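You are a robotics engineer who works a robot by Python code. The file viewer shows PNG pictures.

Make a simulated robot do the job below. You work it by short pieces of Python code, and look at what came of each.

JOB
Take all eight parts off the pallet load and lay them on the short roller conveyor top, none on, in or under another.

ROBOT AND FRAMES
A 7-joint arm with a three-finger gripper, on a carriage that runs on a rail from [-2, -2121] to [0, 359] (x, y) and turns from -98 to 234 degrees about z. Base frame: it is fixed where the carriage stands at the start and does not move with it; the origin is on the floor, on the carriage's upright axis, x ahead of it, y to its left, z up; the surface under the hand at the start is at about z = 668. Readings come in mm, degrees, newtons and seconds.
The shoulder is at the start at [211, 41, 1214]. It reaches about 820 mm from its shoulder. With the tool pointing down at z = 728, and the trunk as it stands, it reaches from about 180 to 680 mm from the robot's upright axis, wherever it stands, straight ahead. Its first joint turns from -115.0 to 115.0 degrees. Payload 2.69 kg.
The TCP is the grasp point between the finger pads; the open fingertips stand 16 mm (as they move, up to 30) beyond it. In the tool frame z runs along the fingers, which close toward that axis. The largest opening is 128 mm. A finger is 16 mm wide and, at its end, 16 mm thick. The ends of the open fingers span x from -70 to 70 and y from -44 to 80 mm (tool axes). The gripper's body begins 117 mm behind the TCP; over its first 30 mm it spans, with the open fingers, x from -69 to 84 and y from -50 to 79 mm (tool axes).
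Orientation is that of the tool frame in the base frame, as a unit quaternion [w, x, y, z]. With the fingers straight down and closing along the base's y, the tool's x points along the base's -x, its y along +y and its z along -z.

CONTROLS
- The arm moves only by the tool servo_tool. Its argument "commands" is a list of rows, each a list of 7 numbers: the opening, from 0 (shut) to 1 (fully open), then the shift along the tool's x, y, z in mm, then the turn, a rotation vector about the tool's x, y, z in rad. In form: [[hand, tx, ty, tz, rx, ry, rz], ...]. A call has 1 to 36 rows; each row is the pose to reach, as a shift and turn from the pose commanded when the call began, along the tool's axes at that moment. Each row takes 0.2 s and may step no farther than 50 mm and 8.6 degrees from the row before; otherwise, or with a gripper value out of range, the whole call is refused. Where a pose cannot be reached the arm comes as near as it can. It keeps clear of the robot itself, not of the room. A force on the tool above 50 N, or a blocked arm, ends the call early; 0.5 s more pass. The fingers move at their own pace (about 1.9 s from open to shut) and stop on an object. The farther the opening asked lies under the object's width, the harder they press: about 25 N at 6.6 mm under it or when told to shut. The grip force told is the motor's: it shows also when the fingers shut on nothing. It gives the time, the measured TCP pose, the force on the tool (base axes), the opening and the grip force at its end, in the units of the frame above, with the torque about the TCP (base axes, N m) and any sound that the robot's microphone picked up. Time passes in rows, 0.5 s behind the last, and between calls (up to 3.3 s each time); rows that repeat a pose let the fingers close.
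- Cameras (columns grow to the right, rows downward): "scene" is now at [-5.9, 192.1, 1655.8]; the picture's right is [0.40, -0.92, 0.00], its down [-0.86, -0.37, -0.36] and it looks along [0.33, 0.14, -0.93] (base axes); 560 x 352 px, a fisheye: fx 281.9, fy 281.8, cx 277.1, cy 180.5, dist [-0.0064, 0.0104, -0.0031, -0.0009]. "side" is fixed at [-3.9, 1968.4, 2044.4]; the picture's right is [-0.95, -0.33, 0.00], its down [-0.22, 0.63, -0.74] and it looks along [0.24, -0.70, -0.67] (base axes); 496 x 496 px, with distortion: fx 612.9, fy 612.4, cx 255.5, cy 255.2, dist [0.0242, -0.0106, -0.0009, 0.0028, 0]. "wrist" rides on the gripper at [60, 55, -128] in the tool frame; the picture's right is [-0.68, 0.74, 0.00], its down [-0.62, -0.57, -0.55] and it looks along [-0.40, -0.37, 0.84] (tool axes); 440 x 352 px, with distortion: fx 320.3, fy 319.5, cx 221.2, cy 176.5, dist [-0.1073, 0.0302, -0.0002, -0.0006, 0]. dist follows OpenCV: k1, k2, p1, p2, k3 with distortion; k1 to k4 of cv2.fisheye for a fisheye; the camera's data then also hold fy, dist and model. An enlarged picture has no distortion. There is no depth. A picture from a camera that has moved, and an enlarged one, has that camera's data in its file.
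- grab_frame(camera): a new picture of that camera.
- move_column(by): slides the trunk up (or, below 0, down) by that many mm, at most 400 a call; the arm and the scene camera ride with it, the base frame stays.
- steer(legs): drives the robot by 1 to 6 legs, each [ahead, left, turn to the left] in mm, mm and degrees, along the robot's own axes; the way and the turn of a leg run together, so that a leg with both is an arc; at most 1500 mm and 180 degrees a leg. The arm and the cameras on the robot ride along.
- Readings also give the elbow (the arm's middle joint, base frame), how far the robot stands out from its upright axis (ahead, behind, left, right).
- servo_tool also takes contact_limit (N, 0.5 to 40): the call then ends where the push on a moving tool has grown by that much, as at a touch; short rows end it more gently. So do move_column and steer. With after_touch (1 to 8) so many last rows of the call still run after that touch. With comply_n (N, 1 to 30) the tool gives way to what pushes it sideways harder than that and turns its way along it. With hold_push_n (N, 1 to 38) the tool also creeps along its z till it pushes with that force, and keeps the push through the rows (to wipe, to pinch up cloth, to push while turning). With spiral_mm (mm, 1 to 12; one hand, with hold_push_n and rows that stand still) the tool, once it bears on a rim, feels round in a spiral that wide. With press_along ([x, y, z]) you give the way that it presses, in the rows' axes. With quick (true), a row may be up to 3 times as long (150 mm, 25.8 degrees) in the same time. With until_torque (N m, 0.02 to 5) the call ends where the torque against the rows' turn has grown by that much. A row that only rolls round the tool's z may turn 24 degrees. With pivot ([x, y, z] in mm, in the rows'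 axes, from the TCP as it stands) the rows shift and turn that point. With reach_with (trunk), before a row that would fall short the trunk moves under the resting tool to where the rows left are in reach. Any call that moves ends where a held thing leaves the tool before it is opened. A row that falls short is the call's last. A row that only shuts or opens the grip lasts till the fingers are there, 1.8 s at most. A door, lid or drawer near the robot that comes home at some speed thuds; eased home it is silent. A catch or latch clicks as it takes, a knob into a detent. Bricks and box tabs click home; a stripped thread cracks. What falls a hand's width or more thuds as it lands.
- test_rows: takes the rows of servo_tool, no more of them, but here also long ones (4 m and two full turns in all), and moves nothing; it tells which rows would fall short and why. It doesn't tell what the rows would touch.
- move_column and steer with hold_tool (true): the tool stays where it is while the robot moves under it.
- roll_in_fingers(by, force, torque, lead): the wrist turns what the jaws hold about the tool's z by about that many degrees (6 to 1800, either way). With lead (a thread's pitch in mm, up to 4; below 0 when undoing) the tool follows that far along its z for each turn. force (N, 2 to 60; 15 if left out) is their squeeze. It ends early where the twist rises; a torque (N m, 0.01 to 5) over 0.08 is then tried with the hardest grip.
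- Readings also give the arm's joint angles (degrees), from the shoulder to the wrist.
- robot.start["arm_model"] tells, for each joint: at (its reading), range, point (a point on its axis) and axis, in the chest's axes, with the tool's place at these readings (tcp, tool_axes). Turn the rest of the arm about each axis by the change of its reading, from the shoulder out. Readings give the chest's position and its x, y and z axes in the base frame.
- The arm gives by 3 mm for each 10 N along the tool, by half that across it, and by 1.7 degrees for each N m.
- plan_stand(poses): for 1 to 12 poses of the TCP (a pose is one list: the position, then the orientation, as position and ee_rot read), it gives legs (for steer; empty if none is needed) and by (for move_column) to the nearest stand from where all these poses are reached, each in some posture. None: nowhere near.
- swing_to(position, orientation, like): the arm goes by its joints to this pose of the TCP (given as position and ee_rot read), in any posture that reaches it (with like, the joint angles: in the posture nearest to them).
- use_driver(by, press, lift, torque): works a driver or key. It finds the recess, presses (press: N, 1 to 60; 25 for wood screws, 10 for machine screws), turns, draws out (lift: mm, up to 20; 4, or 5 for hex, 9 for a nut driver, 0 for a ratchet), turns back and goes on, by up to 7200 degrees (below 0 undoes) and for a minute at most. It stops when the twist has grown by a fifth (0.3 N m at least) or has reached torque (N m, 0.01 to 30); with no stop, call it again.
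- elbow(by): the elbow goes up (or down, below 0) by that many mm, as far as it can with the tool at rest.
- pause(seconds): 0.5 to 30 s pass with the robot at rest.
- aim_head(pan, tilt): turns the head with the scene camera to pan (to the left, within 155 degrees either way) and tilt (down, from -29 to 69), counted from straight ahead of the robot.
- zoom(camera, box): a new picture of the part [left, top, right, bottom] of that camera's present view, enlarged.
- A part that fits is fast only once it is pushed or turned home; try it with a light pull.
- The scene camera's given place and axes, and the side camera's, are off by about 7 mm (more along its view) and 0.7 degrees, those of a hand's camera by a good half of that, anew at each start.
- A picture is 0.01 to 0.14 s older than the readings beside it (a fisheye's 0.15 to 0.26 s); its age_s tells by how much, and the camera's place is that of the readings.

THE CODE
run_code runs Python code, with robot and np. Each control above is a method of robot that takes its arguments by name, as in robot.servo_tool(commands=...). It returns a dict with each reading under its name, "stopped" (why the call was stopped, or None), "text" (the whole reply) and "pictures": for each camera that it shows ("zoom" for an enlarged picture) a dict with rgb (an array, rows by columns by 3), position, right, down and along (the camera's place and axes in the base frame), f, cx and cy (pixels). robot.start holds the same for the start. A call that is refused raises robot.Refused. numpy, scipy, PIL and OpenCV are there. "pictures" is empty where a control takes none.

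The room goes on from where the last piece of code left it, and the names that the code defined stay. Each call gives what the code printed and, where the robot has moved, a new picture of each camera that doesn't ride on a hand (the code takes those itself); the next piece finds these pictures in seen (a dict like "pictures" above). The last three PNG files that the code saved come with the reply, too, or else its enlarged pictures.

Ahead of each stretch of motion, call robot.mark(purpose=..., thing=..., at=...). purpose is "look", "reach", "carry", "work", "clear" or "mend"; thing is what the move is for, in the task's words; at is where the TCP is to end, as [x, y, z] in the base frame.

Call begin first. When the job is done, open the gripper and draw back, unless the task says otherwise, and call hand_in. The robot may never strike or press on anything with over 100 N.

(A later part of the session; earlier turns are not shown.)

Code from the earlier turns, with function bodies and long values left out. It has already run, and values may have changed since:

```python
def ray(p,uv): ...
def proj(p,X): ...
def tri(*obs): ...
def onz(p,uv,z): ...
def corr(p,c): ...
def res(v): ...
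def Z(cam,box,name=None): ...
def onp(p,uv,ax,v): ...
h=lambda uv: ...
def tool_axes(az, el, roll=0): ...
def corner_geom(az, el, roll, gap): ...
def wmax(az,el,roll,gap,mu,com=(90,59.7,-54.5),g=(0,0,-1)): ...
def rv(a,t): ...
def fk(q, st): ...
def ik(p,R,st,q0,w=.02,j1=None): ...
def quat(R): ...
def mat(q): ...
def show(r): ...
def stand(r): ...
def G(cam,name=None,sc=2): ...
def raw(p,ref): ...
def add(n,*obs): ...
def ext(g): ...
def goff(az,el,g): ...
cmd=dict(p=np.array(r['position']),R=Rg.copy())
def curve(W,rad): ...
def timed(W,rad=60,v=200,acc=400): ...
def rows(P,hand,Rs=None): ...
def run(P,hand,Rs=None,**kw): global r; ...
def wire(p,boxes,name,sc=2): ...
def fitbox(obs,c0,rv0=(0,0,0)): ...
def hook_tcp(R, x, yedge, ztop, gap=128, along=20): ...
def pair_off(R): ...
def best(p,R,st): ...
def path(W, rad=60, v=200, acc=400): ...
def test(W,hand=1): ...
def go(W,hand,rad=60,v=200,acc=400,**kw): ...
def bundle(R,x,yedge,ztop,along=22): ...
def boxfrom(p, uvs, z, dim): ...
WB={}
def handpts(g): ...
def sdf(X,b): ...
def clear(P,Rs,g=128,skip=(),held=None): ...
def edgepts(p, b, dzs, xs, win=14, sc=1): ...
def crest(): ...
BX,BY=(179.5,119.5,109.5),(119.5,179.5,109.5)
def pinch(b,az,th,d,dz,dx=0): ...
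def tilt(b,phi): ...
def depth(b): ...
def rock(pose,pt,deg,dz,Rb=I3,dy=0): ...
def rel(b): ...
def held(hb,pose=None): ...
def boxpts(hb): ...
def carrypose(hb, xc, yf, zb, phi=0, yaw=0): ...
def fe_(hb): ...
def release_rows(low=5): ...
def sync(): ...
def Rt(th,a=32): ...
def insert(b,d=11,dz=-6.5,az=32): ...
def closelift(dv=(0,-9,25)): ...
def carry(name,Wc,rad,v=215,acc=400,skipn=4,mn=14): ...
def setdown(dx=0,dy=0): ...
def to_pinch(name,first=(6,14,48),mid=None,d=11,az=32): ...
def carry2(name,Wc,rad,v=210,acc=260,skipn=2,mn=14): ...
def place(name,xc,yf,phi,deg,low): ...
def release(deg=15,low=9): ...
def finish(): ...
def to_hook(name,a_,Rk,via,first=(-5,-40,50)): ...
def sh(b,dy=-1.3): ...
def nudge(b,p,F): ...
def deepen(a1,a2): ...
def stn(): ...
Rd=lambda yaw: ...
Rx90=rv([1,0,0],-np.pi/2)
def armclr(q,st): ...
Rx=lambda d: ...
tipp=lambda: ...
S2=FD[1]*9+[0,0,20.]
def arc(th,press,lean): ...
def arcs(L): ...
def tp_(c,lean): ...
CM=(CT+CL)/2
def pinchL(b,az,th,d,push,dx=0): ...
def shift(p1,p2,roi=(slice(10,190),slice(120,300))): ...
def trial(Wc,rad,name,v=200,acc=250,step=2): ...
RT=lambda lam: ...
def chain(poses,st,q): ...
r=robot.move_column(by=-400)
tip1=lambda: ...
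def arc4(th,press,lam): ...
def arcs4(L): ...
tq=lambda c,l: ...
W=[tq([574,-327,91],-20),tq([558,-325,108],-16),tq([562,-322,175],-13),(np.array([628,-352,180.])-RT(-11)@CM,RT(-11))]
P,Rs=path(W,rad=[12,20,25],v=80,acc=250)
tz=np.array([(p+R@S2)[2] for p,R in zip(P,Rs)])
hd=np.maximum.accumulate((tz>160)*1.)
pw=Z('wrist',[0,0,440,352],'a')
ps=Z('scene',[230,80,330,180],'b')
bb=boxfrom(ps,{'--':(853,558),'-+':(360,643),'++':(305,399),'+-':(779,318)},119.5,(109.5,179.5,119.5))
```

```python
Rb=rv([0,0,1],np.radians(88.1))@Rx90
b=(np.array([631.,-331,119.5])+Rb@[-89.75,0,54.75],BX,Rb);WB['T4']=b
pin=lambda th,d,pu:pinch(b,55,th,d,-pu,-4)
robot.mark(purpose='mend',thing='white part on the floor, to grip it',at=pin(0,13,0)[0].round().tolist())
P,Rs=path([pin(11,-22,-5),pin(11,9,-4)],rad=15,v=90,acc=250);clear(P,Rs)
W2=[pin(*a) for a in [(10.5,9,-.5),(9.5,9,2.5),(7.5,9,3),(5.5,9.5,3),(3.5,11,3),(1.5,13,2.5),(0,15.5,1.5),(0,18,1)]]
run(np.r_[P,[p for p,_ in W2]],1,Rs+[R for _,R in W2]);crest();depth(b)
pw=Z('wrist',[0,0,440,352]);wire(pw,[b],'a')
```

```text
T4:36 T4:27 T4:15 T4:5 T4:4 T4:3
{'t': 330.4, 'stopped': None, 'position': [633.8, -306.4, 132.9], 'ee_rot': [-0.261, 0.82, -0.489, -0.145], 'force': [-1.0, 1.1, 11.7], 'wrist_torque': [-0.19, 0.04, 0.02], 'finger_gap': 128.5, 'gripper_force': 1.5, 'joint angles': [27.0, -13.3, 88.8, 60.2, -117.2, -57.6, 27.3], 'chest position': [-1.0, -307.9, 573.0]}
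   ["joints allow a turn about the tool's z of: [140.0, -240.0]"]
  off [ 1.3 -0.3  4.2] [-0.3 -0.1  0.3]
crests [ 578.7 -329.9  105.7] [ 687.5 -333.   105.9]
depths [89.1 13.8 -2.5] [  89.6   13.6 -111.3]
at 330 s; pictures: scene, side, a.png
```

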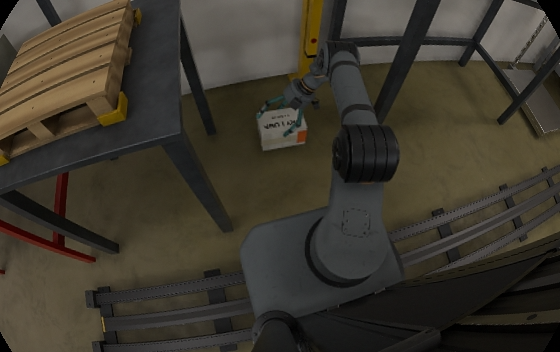

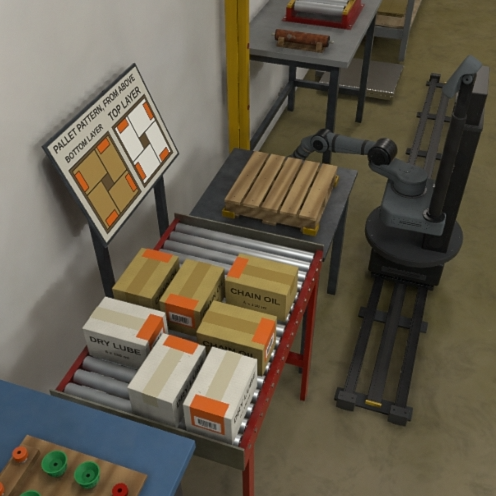

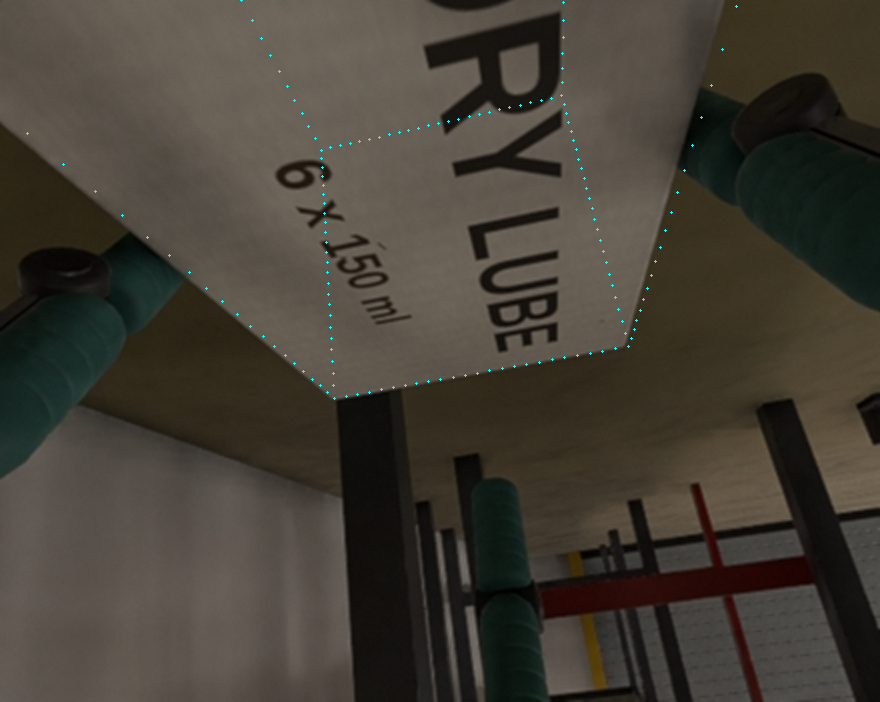

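```python
b=(b[0]+[2,0,0],b[1],b[2]);HB=rel(b)
p0,R0=np.array(r['position']),cmd['R'].copy()
robot.mark(purpose='mend',thing='white part from the floor, to lift it',at=(p0+[0,0,430]).round().tolist())
run([p0+[0,0,z] for z in (-1,-1,2,7,15,23,28,30)],.88,[R0]*8)
pw=Z('wrist',[0,0,440,352],'a')
q=np.array(r['joint angles']);st=stn();cl=[armclr(q,(st[0],st[1],st[2]+d)) for d in range(0,401,50)];print(cl)
assert r['force'][2]<-7 and min(int(c.split(':')[1]) for c in cl)>45
r=robot.move_column(by=400);show(r);sync()
pw2=Z('wrist',[0,0,440,352],'b');print(shift(pw,pw2))
def boxpose(ctr,phi,yaw):
    Rb=rv([0,0,1],np.radians(yaw))@Rx(-phi);c=np.array(ctr,float)-Rb@[89.75,59.75,-54.75];R=Rb@HB[2].T;return c-R@HB[0],R
Wc=[boxpose([615,-300,720],80,58),boxpose([590,-215,885],48,22),boxpose([600,10,895],22,6),carrypose(HB,640,160,800,11)]
trial(Wc,[80,100,90],'T4')
```

```text
{'t': 332.3, 'stopped': None, 'position': [633.4, -306.2, 162.5], 'ee_rot': [-0.262, 0.818, -0.49, -0.147], 'force': [-0.6, 0.8, -7.8], 'wrist_torque': [0.17, -0.05, 0.03], 'finger_gap': 127.2, 'gripper_force': 20.6, 'joint angles': [27.8, -14.1, 83.0, 66.0, -116.6, -58.0, 27.2], 'chest position': [0.5, -308.4, 573.1]}
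   ["joints allow a turn about the tool's z of: [140.0, -240.0]"]
  off [-0.4  0.2 -0.4] [-0.   0.1  0.1]
['leg2:111', 'leg2:111', 'leg2:111', 'table2:91', 'table2:80', 'table2:79', 'table2:79', 'table2:72', 'table2:65']
{'t': 337.4, 'stopped': None, 'position': [633.9, -308.2, 561.8], 'ee_rot': [-0.263, 0.818, -0.49, -0.147], 'force': [-0.7, 0.4, -8.6], 'wrist_torque': [0.18, -0.01, -0.01], 'finger_gap': 127.2, 'gripper_force': 20.9, 'joint angles': [30.6, -17.8, 83.7, 64.8, -116.4, -58.0, 28.3], 'chest position': [0.2, -307.8, 975.9]}
[-0.01 -0.14]
32
table2:59 table2:60 table2:62 table2:64 table2:69 table2:80 table2:97 table2:118 table:118 table:110 table:108 table:113 table:126 table:143 table:154 table:160 table:158 table:154 table:149 table:145 pallet:118 pallet:95 pallet:80 pallet:75 pallet:75 pallet:73 pallet:70 pallet:66 pallet:63 pallet:61 pallet:58 pallet:57
[  31.  -18.   83.   66. -116.  -58.   28.] 0.0 [ 628. -469.  795.] table2:64
[  32.  -20.   76.   74. -114.  -56.   30.] 0.0 [ 623. -466.  827.] table2:67
[  33.  -21.   65.   84. -112.  -54.   36.] 0.0 [ 612. -461.  885.] table2:74
[  32.  -22.   53.   92. -112.  -54.   47.] 0.0 [ 601. -453.  946.] table2:102
[  32.  -21.   44.   96. -112.  -57.   61.] 0.0 [ 591. -448. 1003.] table2:142
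[  31.  -20.   38.   98. -110.  -61.   75.] 0.0 [ 583. -450. 1039.] table2:168
[  31.  -19.   34.   99. -105.  -66.   86.] 0.0 [ 572. -455. 1062.] roll2:174
[  31.  -18.   29.  102. -101.  -69.   98.] 0.0 [ 559. -456. 1085.] roll2:184
[ 30. -19.  25. 106. -95. -68. 104.] 0.0 [ 546. -445. 1093.] roll2:198
[ 29. -20.  23. 112. -86. -65. 104.] 0.0 [ 533. -418. 1084.] roll2:217
[ 25. -22.  24. 120. -70. -63.  96.] 0.0 [ 520. -373. 1057.] table2:233
[ 19. -23.  26. 126. -50. -65.  88.] 0.0 [ 506. -319. 1027.] table2:256
[ 11. -25.  32. 128. -31. -69.  83.] 0.0 [ 499. -254.  997.] table2:268
[  3. -26.  39. 124. -16. -73.  81.] 0.0 [ 500. -182.  967.] pallet:257
[ -4. -27.  46. 115.  -6. -74.  81.] 0.0 [ 503. -111.  940.] pallet:191
[ -8. -27.  51. 109.  -1. -73.  81.] 0.0 [505. -72. 925.] pallet:157
every row is in reach
at 337 s; pictures: scene, side, a.png, b.png
```

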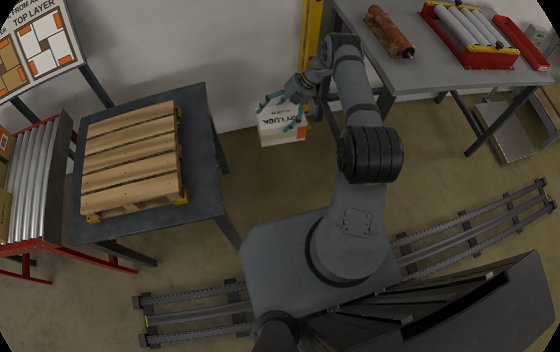

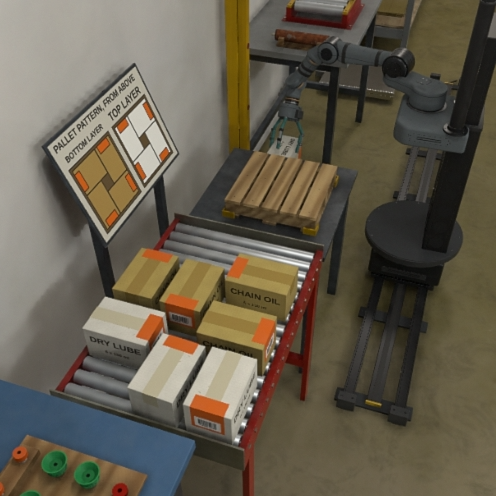

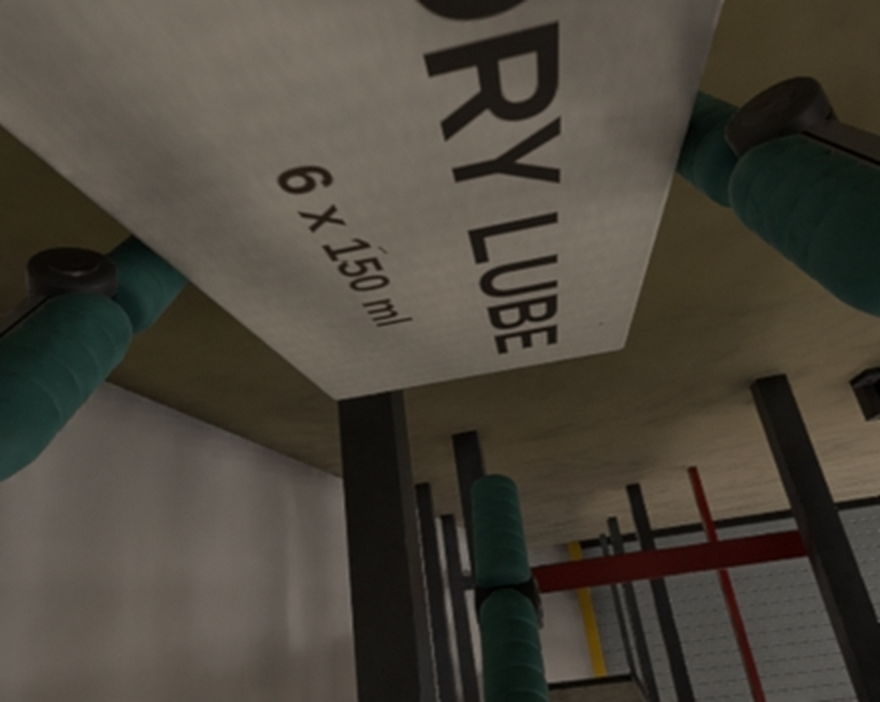

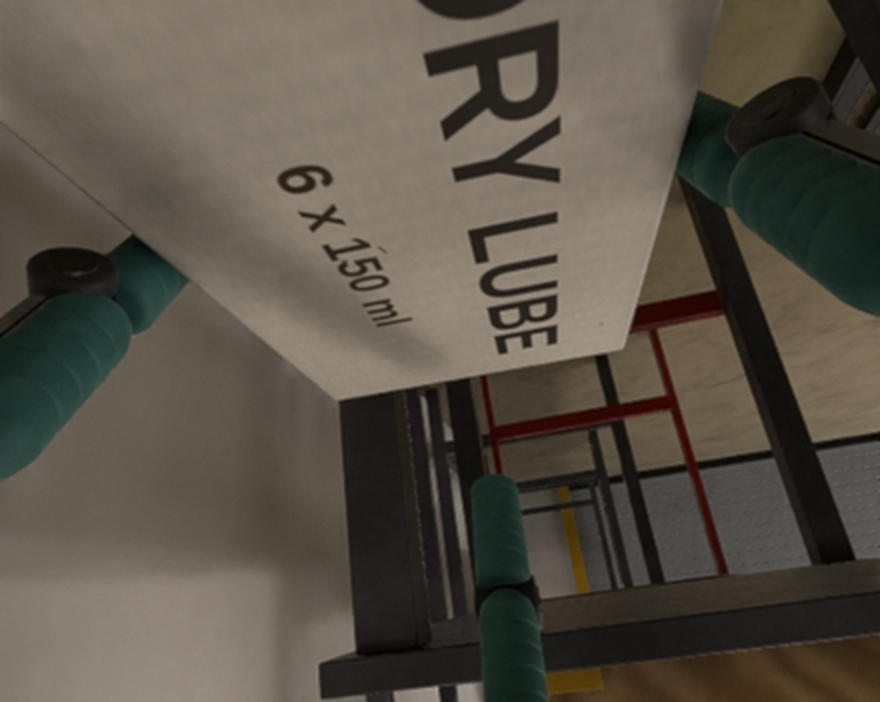

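```python
Wc[-1]=carrypose(HB,620,160,800,11)
P,Rs=path(Wc,rad=[80,100,90],v=200,acc=250);tl=np.degrees(np.arcsin([(R@HB[2])[2,0] for R in Rs]));print(tl.round(1));assert np.abs(tl).max()<4
robot.mark(purpose='mend',thing='white part from the floor, carried to the conveyor',at=carrypose(HB,620,622,735,15)[0].round().tolist())
go(Wc,.88,rad=[80,100,90],v=200,acc=250);print(fe_(HB))
assert not r['stopped'] and r['force'][2]<-7
r=robot.steer(legs=[[11,450,0]]);show(r);sync();print(fe_(HB),r['robot x, y, heading'])
pw2=Z('wrist',[0,0,440,352]);wire(pw2,[held(HB)],'a')
pS=Z('side',[90,160,330,400]);wire(pS,[held(HB)],'b')
```

```text
[ 0.4  0.5  0.6  0.8  0.8  0.8  0.7  0.6  0.8  1.3  1.9  2.5  2.7  2.5
  2.1  1.7  1.4  1.1  1.   1.   1.1  1.   0.8  0.5  0.3  0.2  0.2  0.2
  0.1  0.1  0.  -0. ]
{'t': 345.2, 'stopped': None, 'position': [644.3, 161.0, 880.5], 'ee_rot': [0.38, -0.009, 0.763, 0.523], 'force': [0.1, -0.6, -8.8], 'wrist_torque': [-0.6, -0.18, 0.0], 'finger_gap': 127.2, 'gripper_force': 21.4, 'joint angles': [-10.5, -25.5, 48.6, 114.1, 2.4, -75.6, 80.2], 'chest position': [0.5, -308.4, 975.1]}
   ["joints allow a turn about the tool's z of: [90.0, -250.0]"]
  off [-0.3  1.5  1.4] [-0.5  0.2 -0.1]
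(array([619.6, 280.4, 800.5]), array([-11.5,   0.2,  -0.1]))
{'t': 348.0, 'stopped': None, 'position': [645.6, 607.1, 880.9], 'ee_rot': [0.38, -0.008, 0.762, 0.525], 'force': [0.0, -0.4, -8.0], 'wrist_torque': [-0.61, -0.16, 0.02], 'finger_gap': 127.2, 'gripper_force': 20.9, 'joint angles': [-10.3, -25.5, 48.7, 113.9, 2.2, -75.9, 80.4], 'chest position': [-0.7, 139.9, 975.2]}
(array([620.8, 726.9, 801.5]), array([-11.2,   0.2,  -0.1])) [0.1, 140.0, 1.3]
at 348 s; pictures: scene, side, a.png, b.png
```

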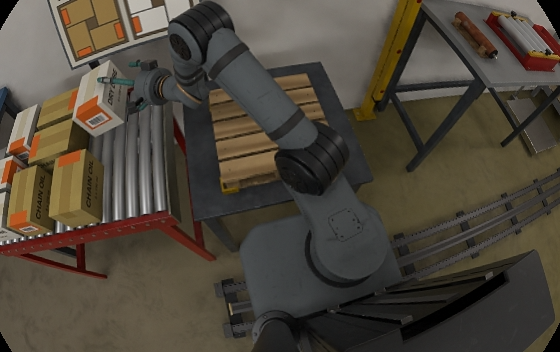

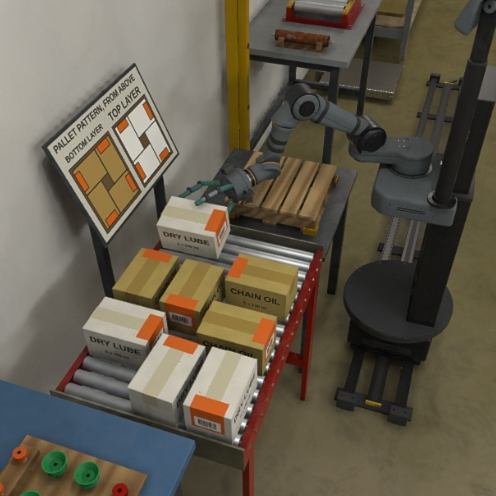

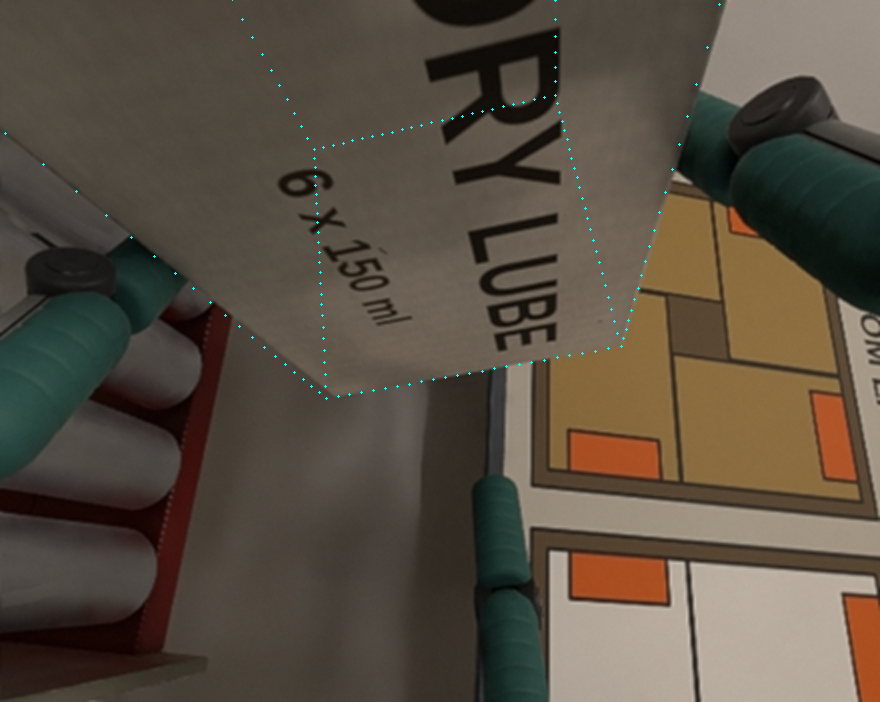

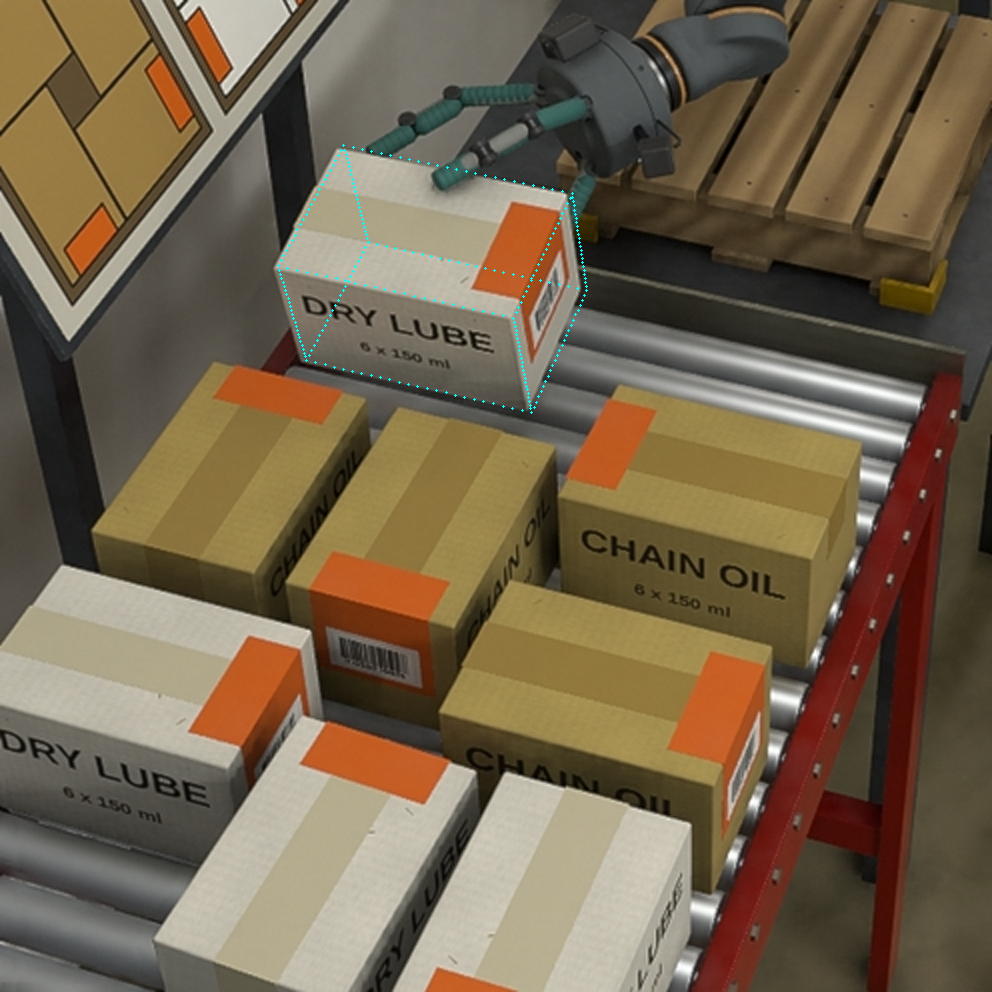

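```python
place('T4',620,622,15,20,16.5)
print(r['wrist_torque'])
pS=Z('side',[90,160,330,400],'b');pw2=Z('wrist',[0,0,440,352],'a')
```

```text
B1:57 conv:46 conv:28 conv:16 conv:11
{'t': 349.9, 'stopped': None, 'position': [643.7, 627.7, 835.1], 'ee_rot': [0.381, -0.02, 0.777, 0.5], 'force': [0.2, 0.2, -8.9], 'wrist_torque': [-0.59, -0.2, -0.01], 'finger_gap': 127.2, 'gripper_force': 21.0, 'joint angles': [-12.9, -25.0, 55.1, 109.4, 4.4, -74.4, 76.5], 'chest position': [0.8, 141.9, 974.6]}
   ["joints allow a turn about the tool's z of: [100.0, -250.0]"]
  off [-0.9  0.4 -1.2] [ 0.2  0.  -0.2]
[619.4 742.3 748.2]
{'t': 351.6, 'stopped': "stopped in row 5: the force on the tool changed by as much as was asked; the commanded pose now lies on the row's line, as far along as the tool got", 'position': [645.7, 626.2, 822.8], 'ee_rot': [0.38, -0.021, 0.776, 0.502], 'force': [-0.4, 0.7, -6.7], 'wrist_torque': [-0.22, -0.17, -0.01], 'finger_gap': 127.2, 'gripper_force': 21.2, 'joint angles': [-12.7, -24.9, 57.7, 108.1, 4.8, -76.1, 76.8], 'chest position': [0.7, 141.8, 974.6]}
   ["joints allow a turn about the tool's z of: [90.0, -250.0]", "stopped in row 5: the force on the tool changed by as much as was asked; the commanded pose now lies on the row's line, as far along as the tool got"]
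(array([621. , 741. , 736.3]), array([-14.6,   0. ,   0. ]))
crests [620.4 666.2 868.4] [620.9 638.6 763.2]
{'t': 354.4, 'stopped': None, 'position': [644.6, 612.3, 825.4], 'ee_rot': [0.371, -0.089, 0.852, 0.359], 'force': [-0.6, -0.7, 1.5], 'wrist_torque': [0.13, 0.02, 0.03], 'finger_gap': 127.9, 'gripper_force': 0.1, 'joint angles': [-16.7, -21.6, 45.3, 109.1, -3.6, -43.1, 56.4], 'chest position': [-0.6, 140.8, 974.5]}
   ["joints allow a turn about the tool's z of: [120.0, -230.0]"]
  off [-1.1 -0.7  2.7] [-0.2 -0.1  0.2]
crests [619.1 665.5 854.4] [619.9 603.3 765.2]
[0.13, 0.02, 0.03]
at 354 s; pictures: scene, side, b.png, a.png
```

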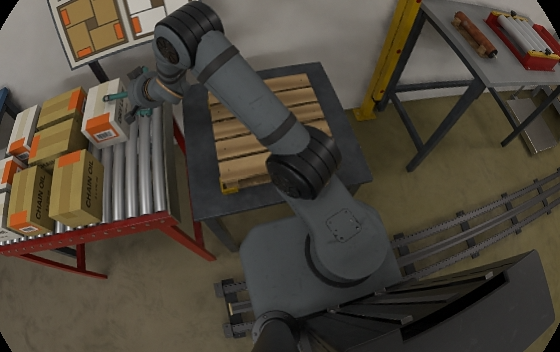

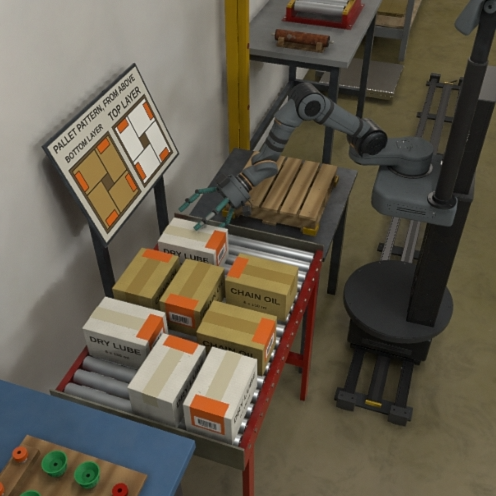

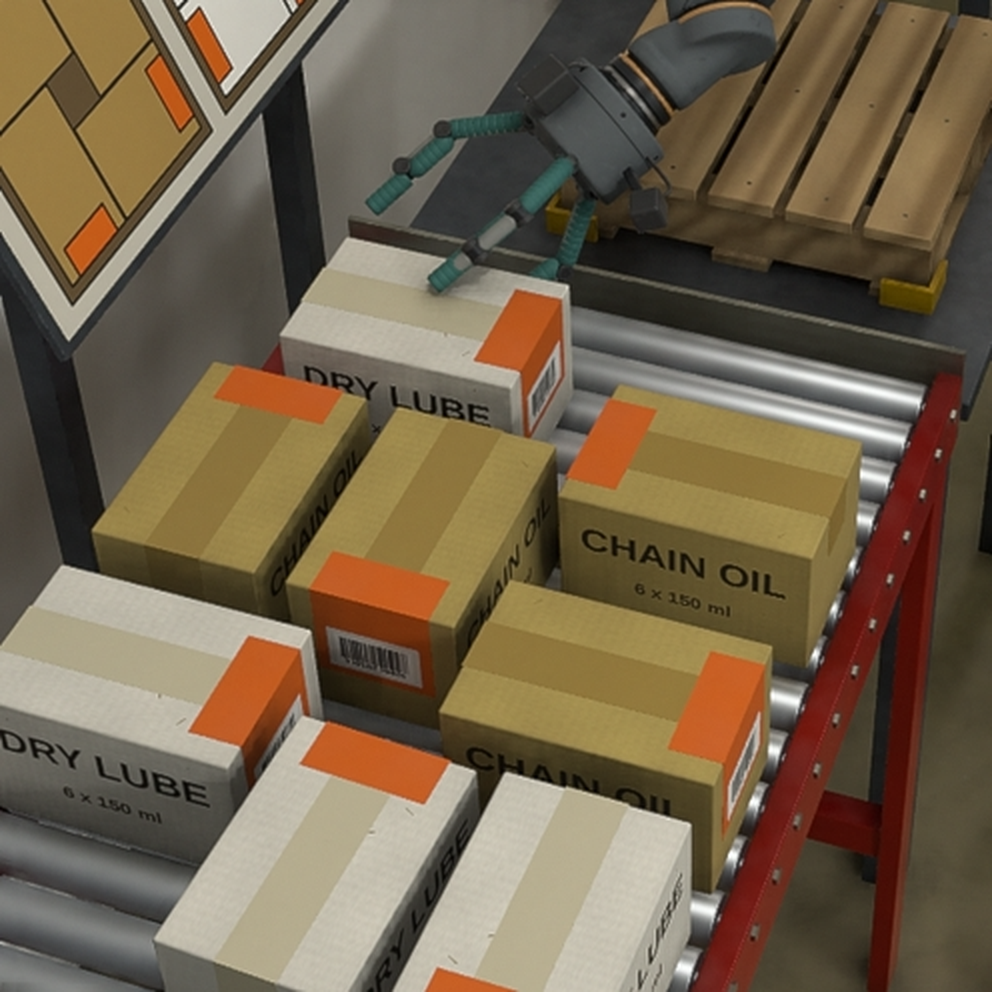

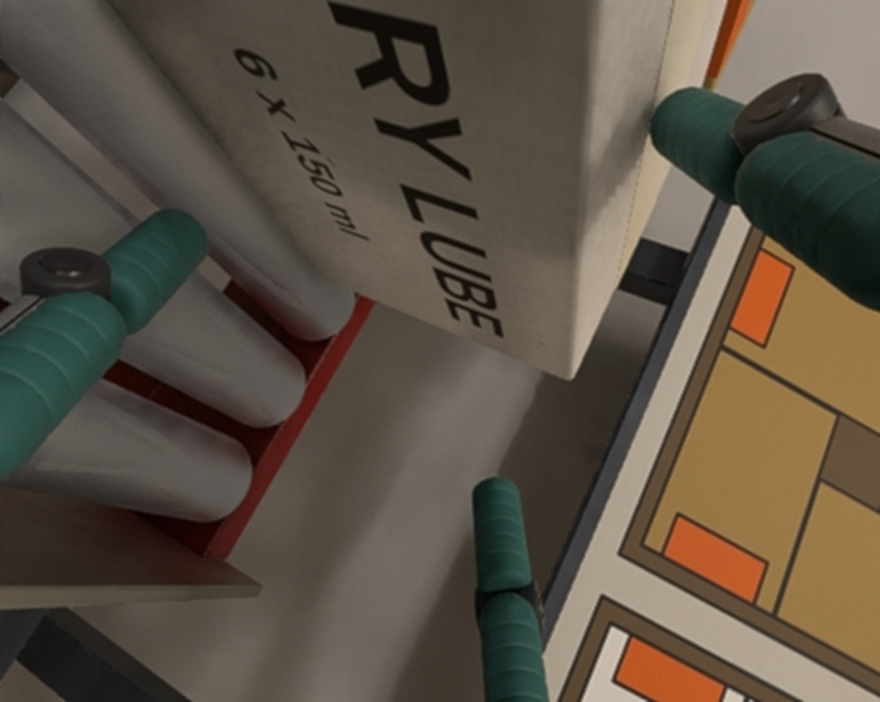

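```python
WB['T4']=boxfrom(pS,{'+-':(348,237),'--':(569,284),'-+':(519,389),'++':(279,334)},847.5,BX)
W=[(cmd['p']+[0,-3,35],cmd['R']),(cmd['p']+[-60,-130,130],cmd['R'])]
P,Rs=path(W,rad=20,v=170,acc=350);m=clear(P,Rs)
robot.mark(purpose='clear',thing='parts set on the conveyor',at=W[-1][0].round().tolist())
go(W,1,rad=20,v=170,acc=350)
pS=Z('side',[45,185,335,475],'b');wire(pS,list(WB.values()),'a');ps=Z('scene',[0,60,200,260],'c')
for n,b_ in WB.items(): print(n,b_[0].round(),b_[1][:2])
```

```text
[534.1 632.6 847.5] yaw 0.7 res 4.3
T4:9 T4:28 T4:40 plate0:60 plate0:72 plate0:88 plate0:106 plate0:119 plate0:125
{'t': 357.3, 'stopped': None, 'position': [586.3, 484.3, 952.9], 'ee_rot': [0.371, -0.089, 0.853, 0.357], 'force': [-0.2, 1.0, -0.2], 'wrist_torque': [-0.04, 0.01, 0.0], 'finger_gap': 127.9, 'gripper_force': 0.1, 'joint angles': [-2.2, -30.5, 10.3, 133.0, -22.5, -32.2, 66.4], 'chest position': [-0.4, 141.0, 974.5]}
   ["joints allow a turn about the tool's z of: [110.0, -260.0]"]
  off [0.6 1.3 0.2] [-0.4 -0.1  0.1]
T3 [ 425. 1083.  848.] (119.5, 179.5)
T2 [ 290. 1079.  848.] (119.5, 179.5)
T1 [ 569. 1013.  848.] (179.5, 119.5)
B1 [627. 796. 848.] (119.5, 179.5)
B2 [286. 929. 848.] (179.5, 119.5)
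B4 [483. 798. 848.] (119.5, 179.5)
B3 [284. 727. 848.] (179.5, 119.5)
T4 [534. 633. 848.] (179.5, 119.5)
at 357 s; pictures: scene, side, b.png, a.png, c.png
```

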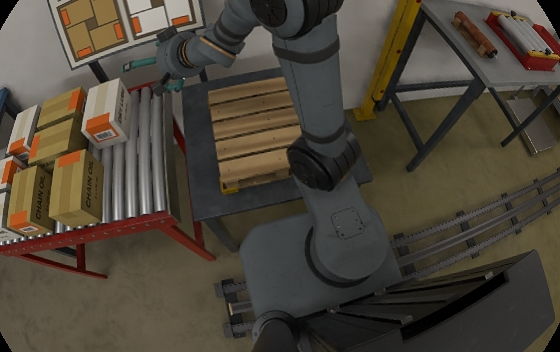

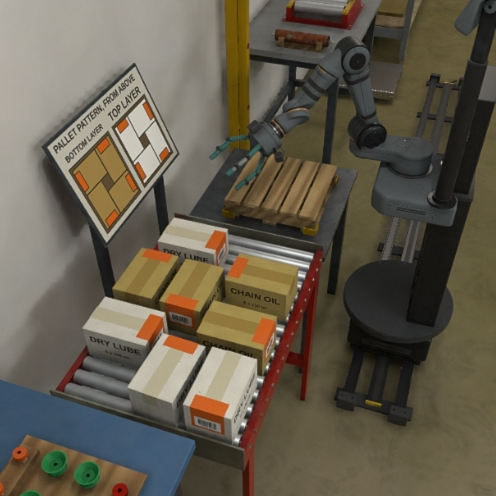

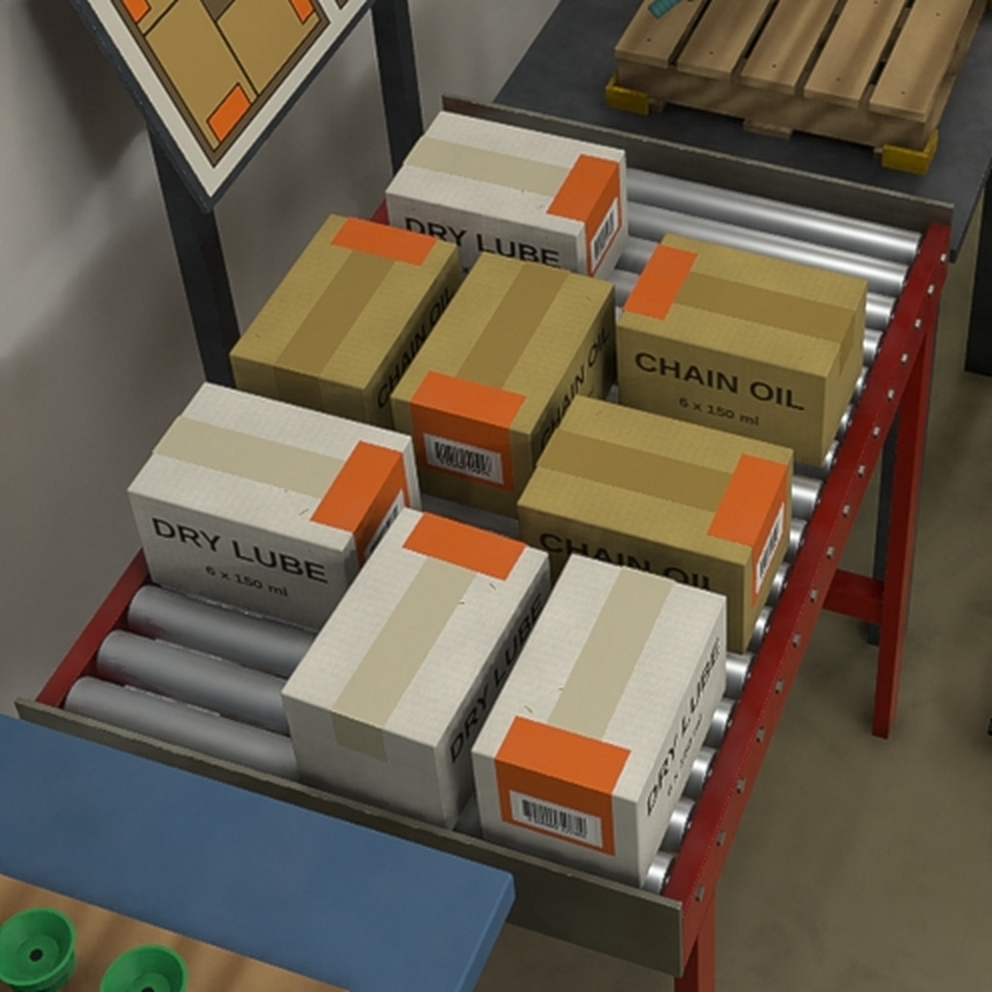

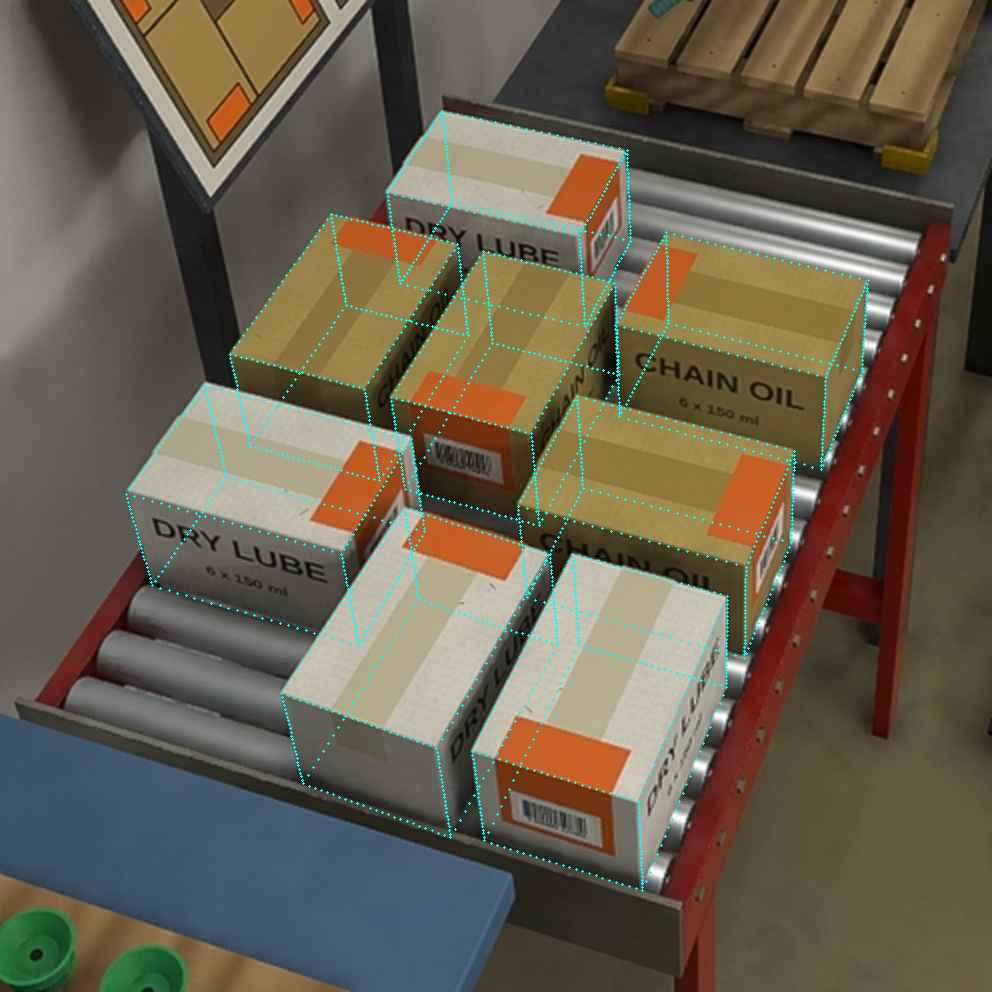

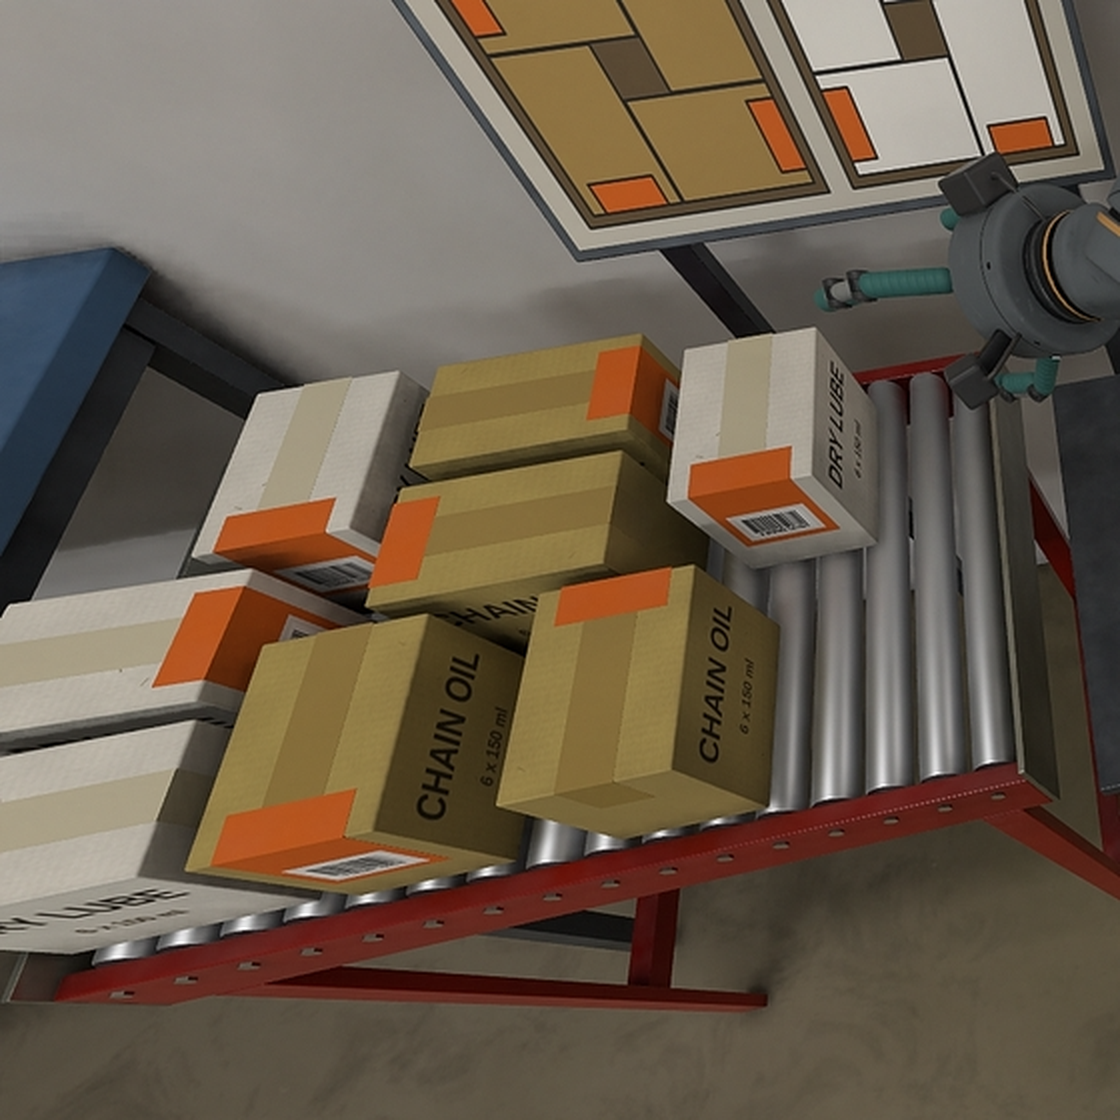

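Request:
hand_in()

```text
Handed in.
```

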